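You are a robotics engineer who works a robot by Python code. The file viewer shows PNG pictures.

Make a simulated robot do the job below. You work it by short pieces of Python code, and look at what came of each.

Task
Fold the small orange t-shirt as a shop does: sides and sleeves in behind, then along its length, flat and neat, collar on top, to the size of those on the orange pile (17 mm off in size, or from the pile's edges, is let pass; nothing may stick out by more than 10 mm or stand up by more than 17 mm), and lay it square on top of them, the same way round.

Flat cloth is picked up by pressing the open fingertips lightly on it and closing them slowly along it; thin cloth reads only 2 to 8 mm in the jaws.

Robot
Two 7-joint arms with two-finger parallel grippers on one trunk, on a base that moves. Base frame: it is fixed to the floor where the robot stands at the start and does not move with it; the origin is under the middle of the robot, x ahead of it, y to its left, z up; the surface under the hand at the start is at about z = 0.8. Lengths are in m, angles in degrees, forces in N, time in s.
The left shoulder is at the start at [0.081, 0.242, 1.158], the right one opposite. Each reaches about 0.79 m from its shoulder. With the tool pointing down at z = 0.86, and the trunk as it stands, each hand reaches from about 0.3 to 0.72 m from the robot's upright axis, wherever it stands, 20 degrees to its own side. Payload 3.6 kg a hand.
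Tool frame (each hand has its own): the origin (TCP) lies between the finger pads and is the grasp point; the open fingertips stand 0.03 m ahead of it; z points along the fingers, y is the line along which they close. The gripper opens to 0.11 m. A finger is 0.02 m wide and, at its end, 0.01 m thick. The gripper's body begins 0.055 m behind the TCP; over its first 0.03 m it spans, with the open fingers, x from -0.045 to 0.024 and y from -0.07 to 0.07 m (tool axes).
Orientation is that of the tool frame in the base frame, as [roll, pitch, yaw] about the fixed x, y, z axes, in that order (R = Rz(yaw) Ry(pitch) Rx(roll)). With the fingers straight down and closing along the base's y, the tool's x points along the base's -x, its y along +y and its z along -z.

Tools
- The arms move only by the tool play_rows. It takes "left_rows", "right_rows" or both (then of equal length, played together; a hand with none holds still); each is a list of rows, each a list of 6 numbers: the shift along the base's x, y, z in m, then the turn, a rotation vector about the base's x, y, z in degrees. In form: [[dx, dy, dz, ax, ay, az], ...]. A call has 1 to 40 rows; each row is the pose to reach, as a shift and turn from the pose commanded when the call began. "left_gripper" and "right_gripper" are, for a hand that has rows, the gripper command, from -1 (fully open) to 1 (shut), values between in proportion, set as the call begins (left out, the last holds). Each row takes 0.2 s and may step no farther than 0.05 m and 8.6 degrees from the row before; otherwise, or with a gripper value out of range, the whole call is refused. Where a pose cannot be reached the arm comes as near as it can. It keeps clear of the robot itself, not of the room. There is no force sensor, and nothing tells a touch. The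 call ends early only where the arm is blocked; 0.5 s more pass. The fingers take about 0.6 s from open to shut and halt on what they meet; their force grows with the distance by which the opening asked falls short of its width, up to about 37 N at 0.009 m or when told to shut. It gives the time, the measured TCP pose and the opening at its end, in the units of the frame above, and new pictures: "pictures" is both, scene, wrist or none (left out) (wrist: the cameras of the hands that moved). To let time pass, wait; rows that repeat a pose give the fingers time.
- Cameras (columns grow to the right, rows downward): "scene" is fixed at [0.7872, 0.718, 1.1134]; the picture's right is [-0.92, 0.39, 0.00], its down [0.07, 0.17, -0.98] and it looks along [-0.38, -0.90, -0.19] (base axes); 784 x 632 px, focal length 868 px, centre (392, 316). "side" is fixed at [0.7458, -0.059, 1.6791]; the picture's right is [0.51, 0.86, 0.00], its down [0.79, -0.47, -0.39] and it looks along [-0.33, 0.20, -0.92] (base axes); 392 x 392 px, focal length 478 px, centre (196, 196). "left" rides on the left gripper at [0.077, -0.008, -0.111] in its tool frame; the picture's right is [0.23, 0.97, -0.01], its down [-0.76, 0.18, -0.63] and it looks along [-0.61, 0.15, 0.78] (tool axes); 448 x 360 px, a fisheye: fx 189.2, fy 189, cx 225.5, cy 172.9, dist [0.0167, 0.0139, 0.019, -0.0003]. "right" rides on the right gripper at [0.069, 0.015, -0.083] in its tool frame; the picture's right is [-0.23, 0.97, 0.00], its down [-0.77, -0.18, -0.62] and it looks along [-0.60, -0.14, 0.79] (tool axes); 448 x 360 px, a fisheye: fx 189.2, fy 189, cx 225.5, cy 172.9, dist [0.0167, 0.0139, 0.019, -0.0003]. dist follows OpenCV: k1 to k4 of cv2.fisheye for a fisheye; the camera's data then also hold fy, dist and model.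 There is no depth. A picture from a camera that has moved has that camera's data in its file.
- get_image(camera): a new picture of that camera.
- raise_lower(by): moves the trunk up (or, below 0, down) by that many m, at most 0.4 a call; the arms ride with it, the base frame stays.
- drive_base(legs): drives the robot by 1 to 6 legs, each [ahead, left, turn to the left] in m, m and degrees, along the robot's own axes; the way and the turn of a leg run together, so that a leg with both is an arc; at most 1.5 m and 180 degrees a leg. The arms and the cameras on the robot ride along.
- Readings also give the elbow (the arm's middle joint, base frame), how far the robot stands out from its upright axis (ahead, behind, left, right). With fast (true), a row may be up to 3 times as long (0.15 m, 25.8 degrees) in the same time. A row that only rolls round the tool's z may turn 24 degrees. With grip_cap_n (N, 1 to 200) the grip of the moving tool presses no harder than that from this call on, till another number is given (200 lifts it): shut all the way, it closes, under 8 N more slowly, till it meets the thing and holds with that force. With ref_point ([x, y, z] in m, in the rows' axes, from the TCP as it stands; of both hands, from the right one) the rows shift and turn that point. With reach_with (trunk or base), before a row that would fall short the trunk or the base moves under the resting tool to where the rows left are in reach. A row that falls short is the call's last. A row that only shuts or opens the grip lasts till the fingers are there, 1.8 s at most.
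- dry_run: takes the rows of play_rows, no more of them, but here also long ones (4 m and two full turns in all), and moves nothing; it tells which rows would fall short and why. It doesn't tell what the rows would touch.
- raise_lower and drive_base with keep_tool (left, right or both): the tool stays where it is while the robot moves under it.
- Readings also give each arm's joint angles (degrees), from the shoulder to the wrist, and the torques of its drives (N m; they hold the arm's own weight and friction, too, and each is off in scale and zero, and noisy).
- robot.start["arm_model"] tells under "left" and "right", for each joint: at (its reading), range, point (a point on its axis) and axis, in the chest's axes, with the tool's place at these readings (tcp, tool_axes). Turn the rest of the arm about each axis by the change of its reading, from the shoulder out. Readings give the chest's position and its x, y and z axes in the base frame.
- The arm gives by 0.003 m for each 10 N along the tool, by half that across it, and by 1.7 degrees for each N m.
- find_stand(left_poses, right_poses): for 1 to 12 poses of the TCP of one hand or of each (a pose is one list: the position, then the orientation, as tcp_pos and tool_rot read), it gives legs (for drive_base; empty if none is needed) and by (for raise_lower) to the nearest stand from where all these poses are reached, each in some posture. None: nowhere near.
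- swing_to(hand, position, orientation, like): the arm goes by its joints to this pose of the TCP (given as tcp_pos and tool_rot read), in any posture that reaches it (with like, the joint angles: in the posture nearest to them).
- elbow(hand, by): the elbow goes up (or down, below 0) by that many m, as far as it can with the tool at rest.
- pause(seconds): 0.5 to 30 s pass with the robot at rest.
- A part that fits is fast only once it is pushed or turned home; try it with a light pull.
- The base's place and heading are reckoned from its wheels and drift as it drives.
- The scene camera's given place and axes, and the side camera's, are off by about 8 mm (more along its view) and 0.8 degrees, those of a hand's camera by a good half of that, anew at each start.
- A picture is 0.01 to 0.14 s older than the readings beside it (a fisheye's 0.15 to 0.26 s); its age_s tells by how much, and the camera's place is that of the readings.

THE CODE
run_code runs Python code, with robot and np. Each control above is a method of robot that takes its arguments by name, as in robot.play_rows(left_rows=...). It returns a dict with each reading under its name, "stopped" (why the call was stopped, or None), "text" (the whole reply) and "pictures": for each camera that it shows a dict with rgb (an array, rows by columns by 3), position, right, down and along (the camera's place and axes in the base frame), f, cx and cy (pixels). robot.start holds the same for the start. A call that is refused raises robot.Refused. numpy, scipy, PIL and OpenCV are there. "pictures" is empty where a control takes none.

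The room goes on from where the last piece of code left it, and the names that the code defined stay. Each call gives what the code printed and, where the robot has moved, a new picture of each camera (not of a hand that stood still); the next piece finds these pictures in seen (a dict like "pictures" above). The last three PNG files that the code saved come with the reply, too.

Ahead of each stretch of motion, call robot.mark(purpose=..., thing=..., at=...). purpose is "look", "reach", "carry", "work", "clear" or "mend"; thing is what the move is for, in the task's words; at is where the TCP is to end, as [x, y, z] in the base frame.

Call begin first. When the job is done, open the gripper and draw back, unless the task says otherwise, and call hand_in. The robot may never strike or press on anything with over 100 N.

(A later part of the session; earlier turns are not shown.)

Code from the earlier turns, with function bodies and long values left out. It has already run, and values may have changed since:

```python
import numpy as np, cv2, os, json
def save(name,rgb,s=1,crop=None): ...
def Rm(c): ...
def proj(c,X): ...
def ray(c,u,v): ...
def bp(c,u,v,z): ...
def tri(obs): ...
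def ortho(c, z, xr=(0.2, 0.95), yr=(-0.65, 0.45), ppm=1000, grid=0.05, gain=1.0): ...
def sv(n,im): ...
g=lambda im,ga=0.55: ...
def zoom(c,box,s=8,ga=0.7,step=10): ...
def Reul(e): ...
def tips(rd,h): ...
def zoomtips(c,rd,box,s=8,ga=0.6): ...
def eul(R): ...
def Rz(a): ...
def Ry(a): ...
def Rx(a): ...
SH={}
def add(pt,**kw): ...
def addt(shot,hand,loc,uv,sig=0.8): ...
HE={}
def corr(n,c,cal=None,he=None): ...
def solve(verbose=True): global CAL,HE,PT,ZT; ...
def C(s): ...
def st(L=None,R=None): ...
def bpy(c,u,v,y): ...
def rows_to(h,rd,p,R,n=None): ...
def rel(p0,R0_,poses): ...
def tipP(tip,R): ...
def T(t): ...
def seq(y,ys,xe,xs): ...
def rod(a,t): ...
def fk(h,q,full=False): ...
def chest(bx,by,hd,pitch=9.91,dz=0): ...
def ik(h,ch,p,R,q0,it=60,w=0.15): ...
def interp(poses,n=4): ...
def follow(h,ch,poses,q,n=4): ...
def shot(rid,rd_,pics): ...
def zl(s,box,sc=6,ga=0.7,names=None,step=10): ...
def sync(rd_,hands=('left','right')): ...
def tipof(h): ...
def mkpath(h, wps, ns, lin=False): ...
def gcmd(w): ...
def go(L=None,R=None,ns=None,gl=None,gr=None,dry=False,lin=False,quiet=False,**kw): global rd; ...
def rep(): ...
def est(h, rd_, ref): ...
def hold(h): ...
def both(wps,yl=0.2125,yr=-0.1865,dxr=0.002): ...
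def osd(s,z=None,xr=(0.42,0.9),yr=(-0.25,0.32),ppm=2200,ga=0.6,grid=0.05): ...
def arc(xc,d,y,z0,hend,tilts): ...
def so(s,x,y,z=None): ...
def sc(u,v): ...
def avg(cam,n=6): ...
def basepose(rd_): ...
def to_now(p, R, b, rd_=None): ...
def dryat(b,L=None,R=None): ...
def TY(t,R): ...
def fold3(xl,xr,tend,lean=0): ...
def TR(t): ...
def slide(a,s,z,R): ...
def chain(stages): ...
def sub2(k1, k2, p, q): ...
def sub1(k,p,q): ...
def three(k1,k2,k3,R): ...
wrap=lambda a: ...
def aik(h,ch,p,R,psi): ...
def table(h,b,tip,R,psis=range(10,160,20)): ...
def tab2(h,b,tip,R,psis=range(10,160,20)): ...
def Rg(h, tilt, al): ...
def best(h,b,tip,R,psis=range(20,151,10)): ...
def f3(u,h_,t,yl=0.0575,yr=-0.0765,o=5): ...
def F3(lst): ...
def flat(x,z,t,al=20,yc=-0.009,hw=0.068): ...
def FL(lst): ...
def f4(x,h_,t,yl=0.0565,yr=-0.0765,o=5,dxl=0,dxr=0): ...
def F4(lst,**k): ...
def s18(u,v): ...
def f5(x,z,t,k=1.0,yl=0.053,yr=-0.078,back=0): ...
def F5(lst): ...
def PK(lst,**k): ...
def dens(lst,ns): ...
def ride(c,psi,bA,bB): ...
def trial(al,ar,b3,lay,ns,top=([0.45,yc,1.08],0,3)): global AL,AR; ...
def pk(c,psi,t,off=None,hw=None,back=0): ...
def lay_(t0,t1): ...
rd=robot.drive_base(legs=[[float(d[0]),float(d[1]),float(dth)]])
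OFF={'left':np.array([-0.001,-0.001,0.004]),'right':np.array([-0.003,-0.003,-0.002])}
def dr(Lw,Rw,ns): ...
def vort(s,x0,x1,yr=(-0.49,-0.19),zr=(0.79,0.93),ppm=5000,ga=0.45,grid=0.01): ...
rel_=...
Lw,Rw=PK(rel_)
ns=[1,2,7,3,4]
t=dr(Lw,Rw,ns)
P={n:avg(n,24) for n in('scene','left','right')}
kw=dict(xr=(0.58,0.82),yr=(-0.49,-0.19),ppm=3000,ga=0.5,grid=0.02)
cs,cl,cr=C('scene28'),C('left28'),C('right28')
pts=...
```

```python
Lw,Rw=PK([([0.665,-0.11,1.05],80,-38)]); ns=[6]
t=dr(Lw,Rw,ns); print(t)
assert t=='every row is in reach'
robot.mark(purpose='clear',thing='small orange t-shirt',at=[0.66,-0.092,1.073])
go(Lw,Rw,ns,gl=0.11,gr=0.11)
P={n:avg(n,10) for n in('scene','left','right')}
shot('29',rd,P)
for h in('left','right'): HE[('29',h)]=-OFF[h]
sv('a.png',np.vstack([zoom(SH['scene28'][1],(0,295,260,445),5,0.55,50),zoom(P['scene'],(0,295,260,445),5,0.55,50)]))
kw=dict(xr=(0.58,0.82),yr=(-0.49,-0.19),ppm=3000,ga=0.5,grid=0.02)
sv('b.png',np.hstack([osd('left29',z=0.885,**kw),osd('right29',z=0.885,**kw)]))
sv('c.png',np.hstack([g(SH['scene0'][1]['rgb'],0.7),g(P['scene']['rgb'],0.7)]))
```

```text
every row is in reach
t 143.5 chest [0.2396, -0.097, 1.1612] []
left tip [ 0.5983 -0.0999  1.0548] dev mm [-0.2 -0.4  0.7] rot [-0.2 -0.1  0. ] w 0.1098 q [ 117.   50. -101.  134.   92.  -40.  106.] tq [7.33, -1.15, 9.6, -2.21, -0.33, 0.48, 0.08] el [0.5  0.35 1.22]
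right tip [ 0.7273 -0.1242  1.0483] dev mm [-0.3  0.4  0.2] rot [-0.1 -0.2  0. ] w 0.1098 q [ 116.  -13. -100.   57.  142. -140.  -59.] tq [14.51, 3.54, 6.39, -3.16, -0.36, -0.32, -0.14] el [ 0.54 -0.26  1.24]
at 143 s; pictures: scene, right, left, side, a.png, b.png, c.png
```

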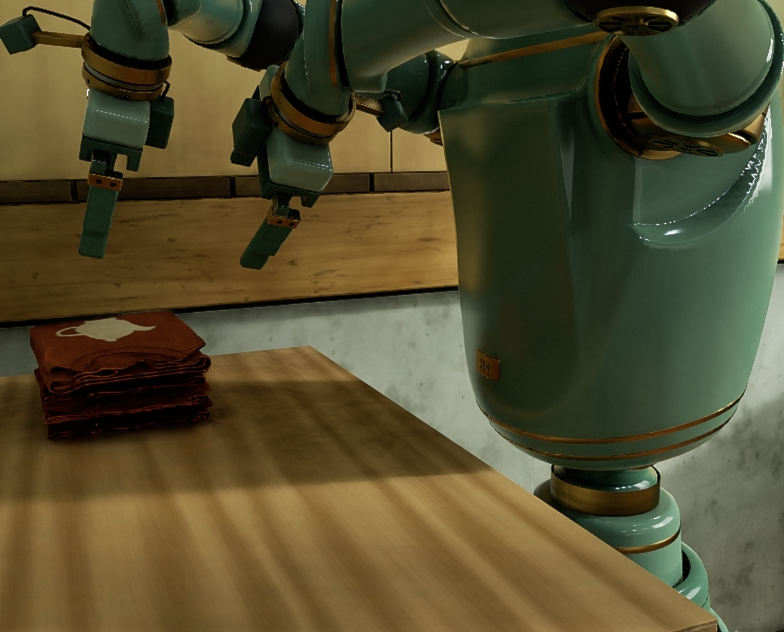

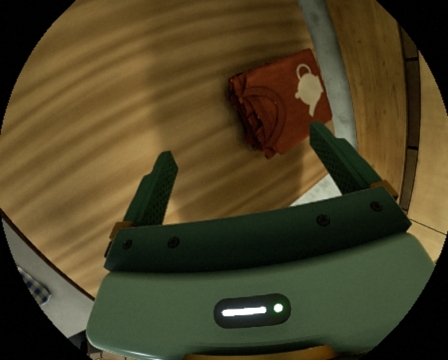

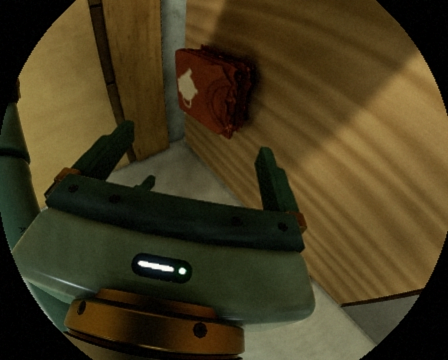

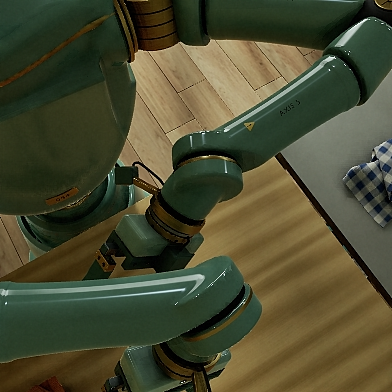

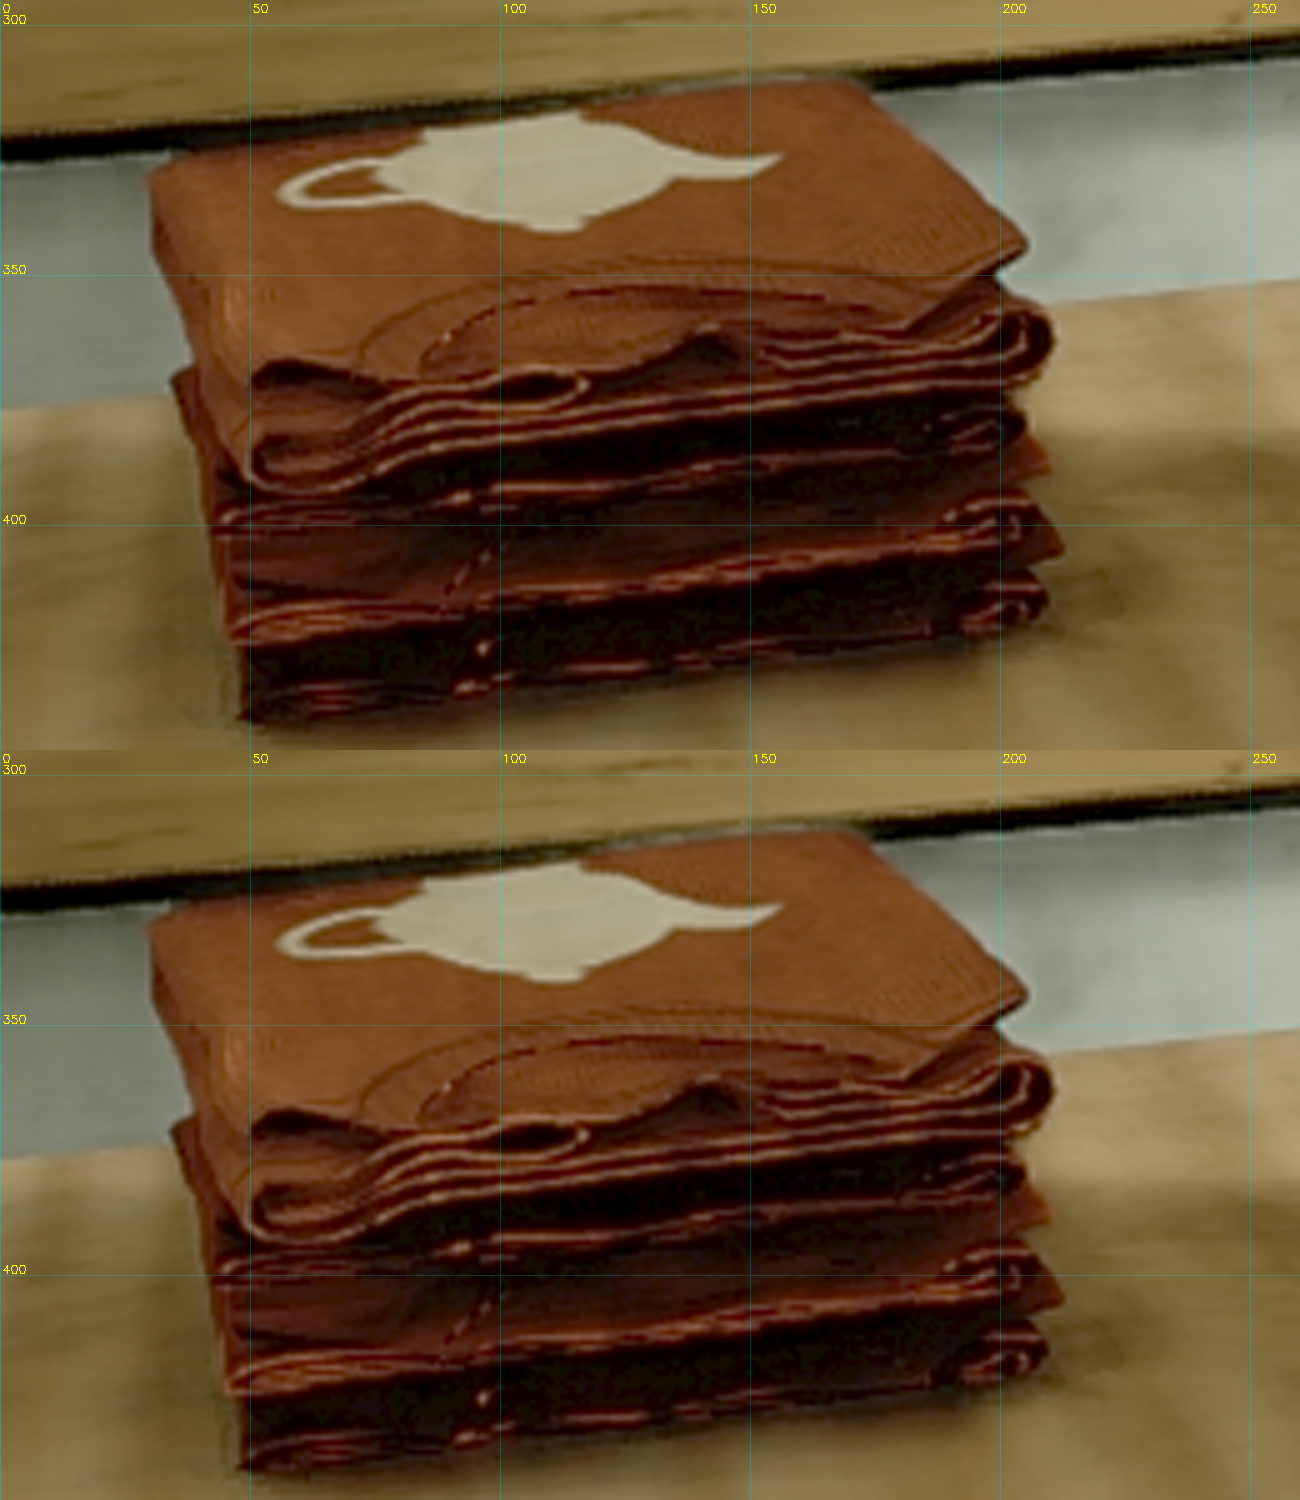

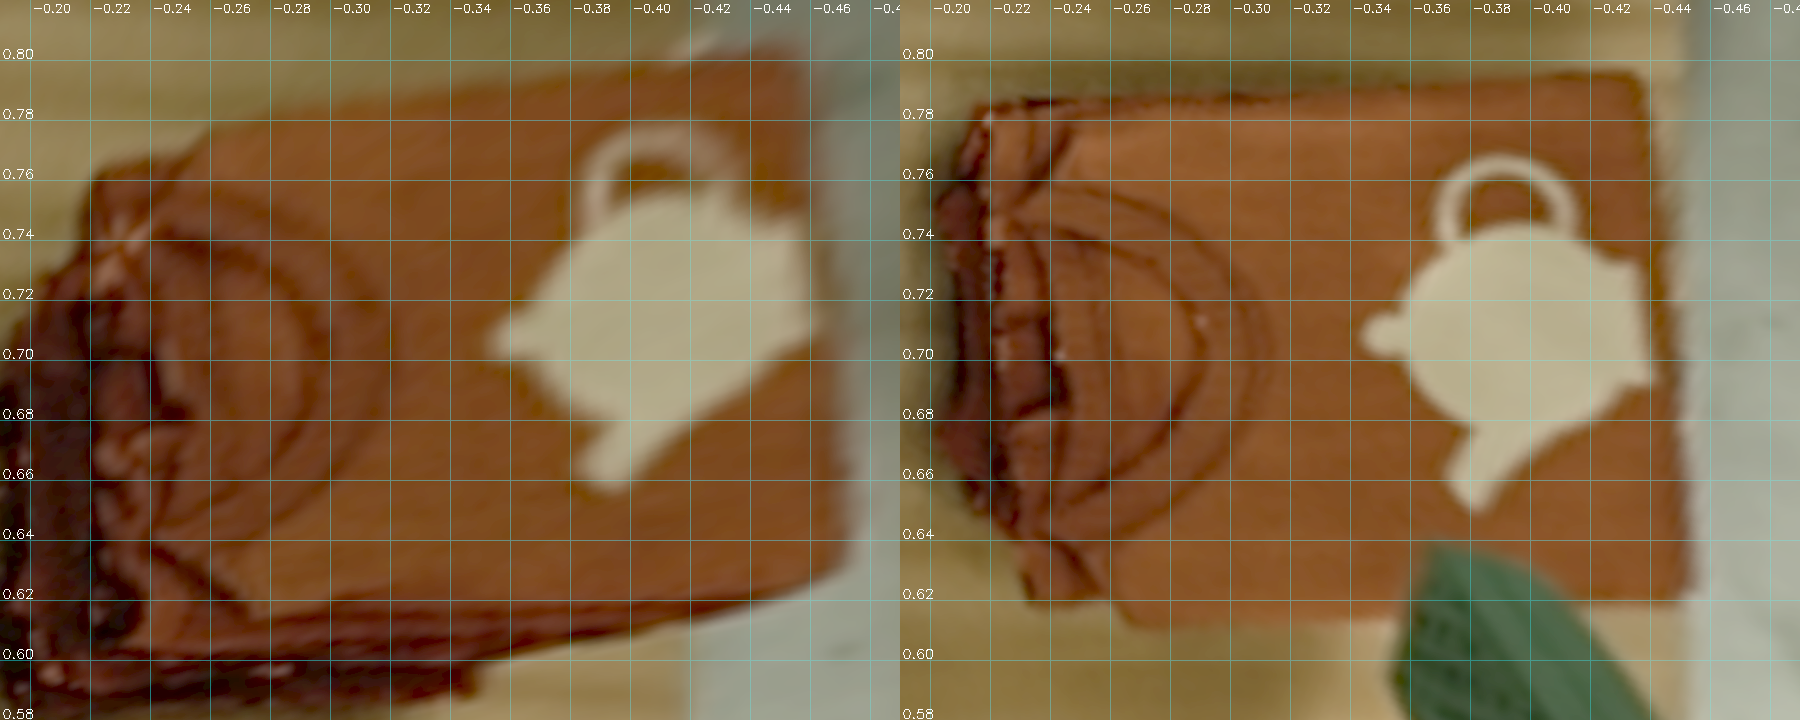

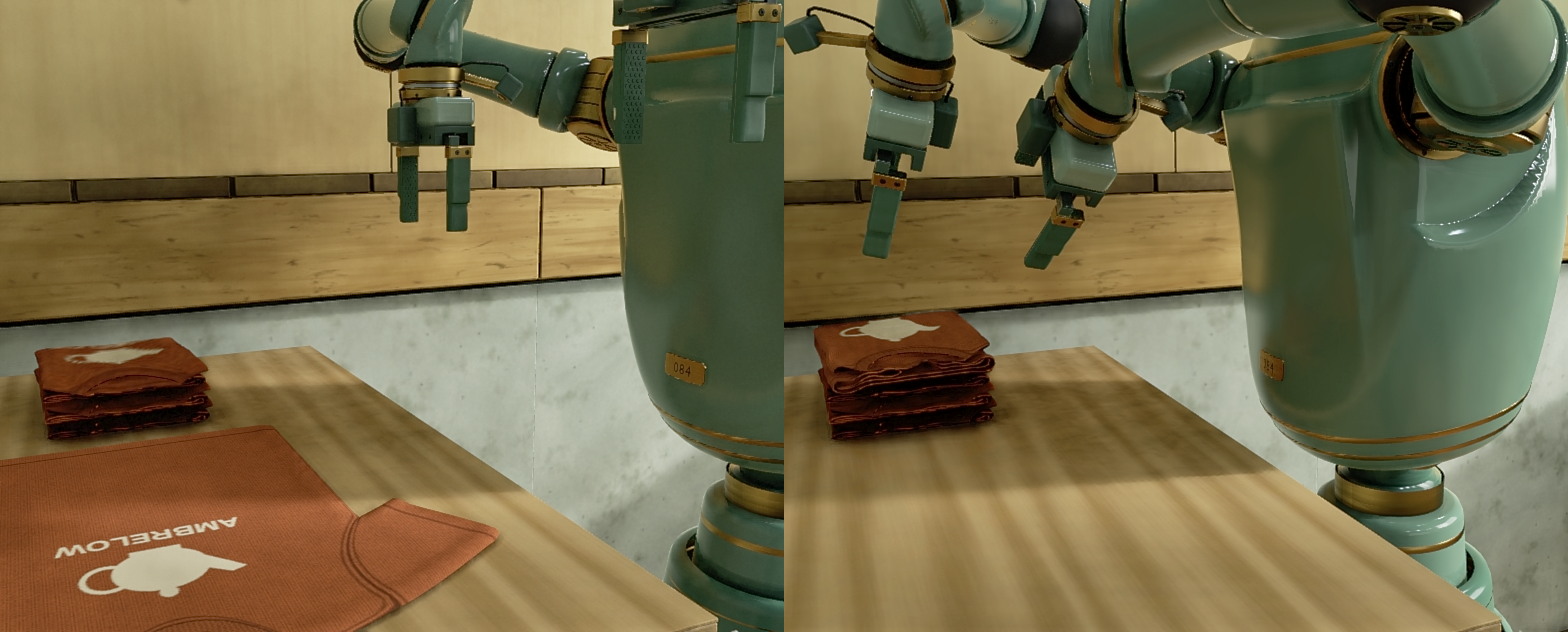

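Request:
hand_in()

```text
Handed in.
```

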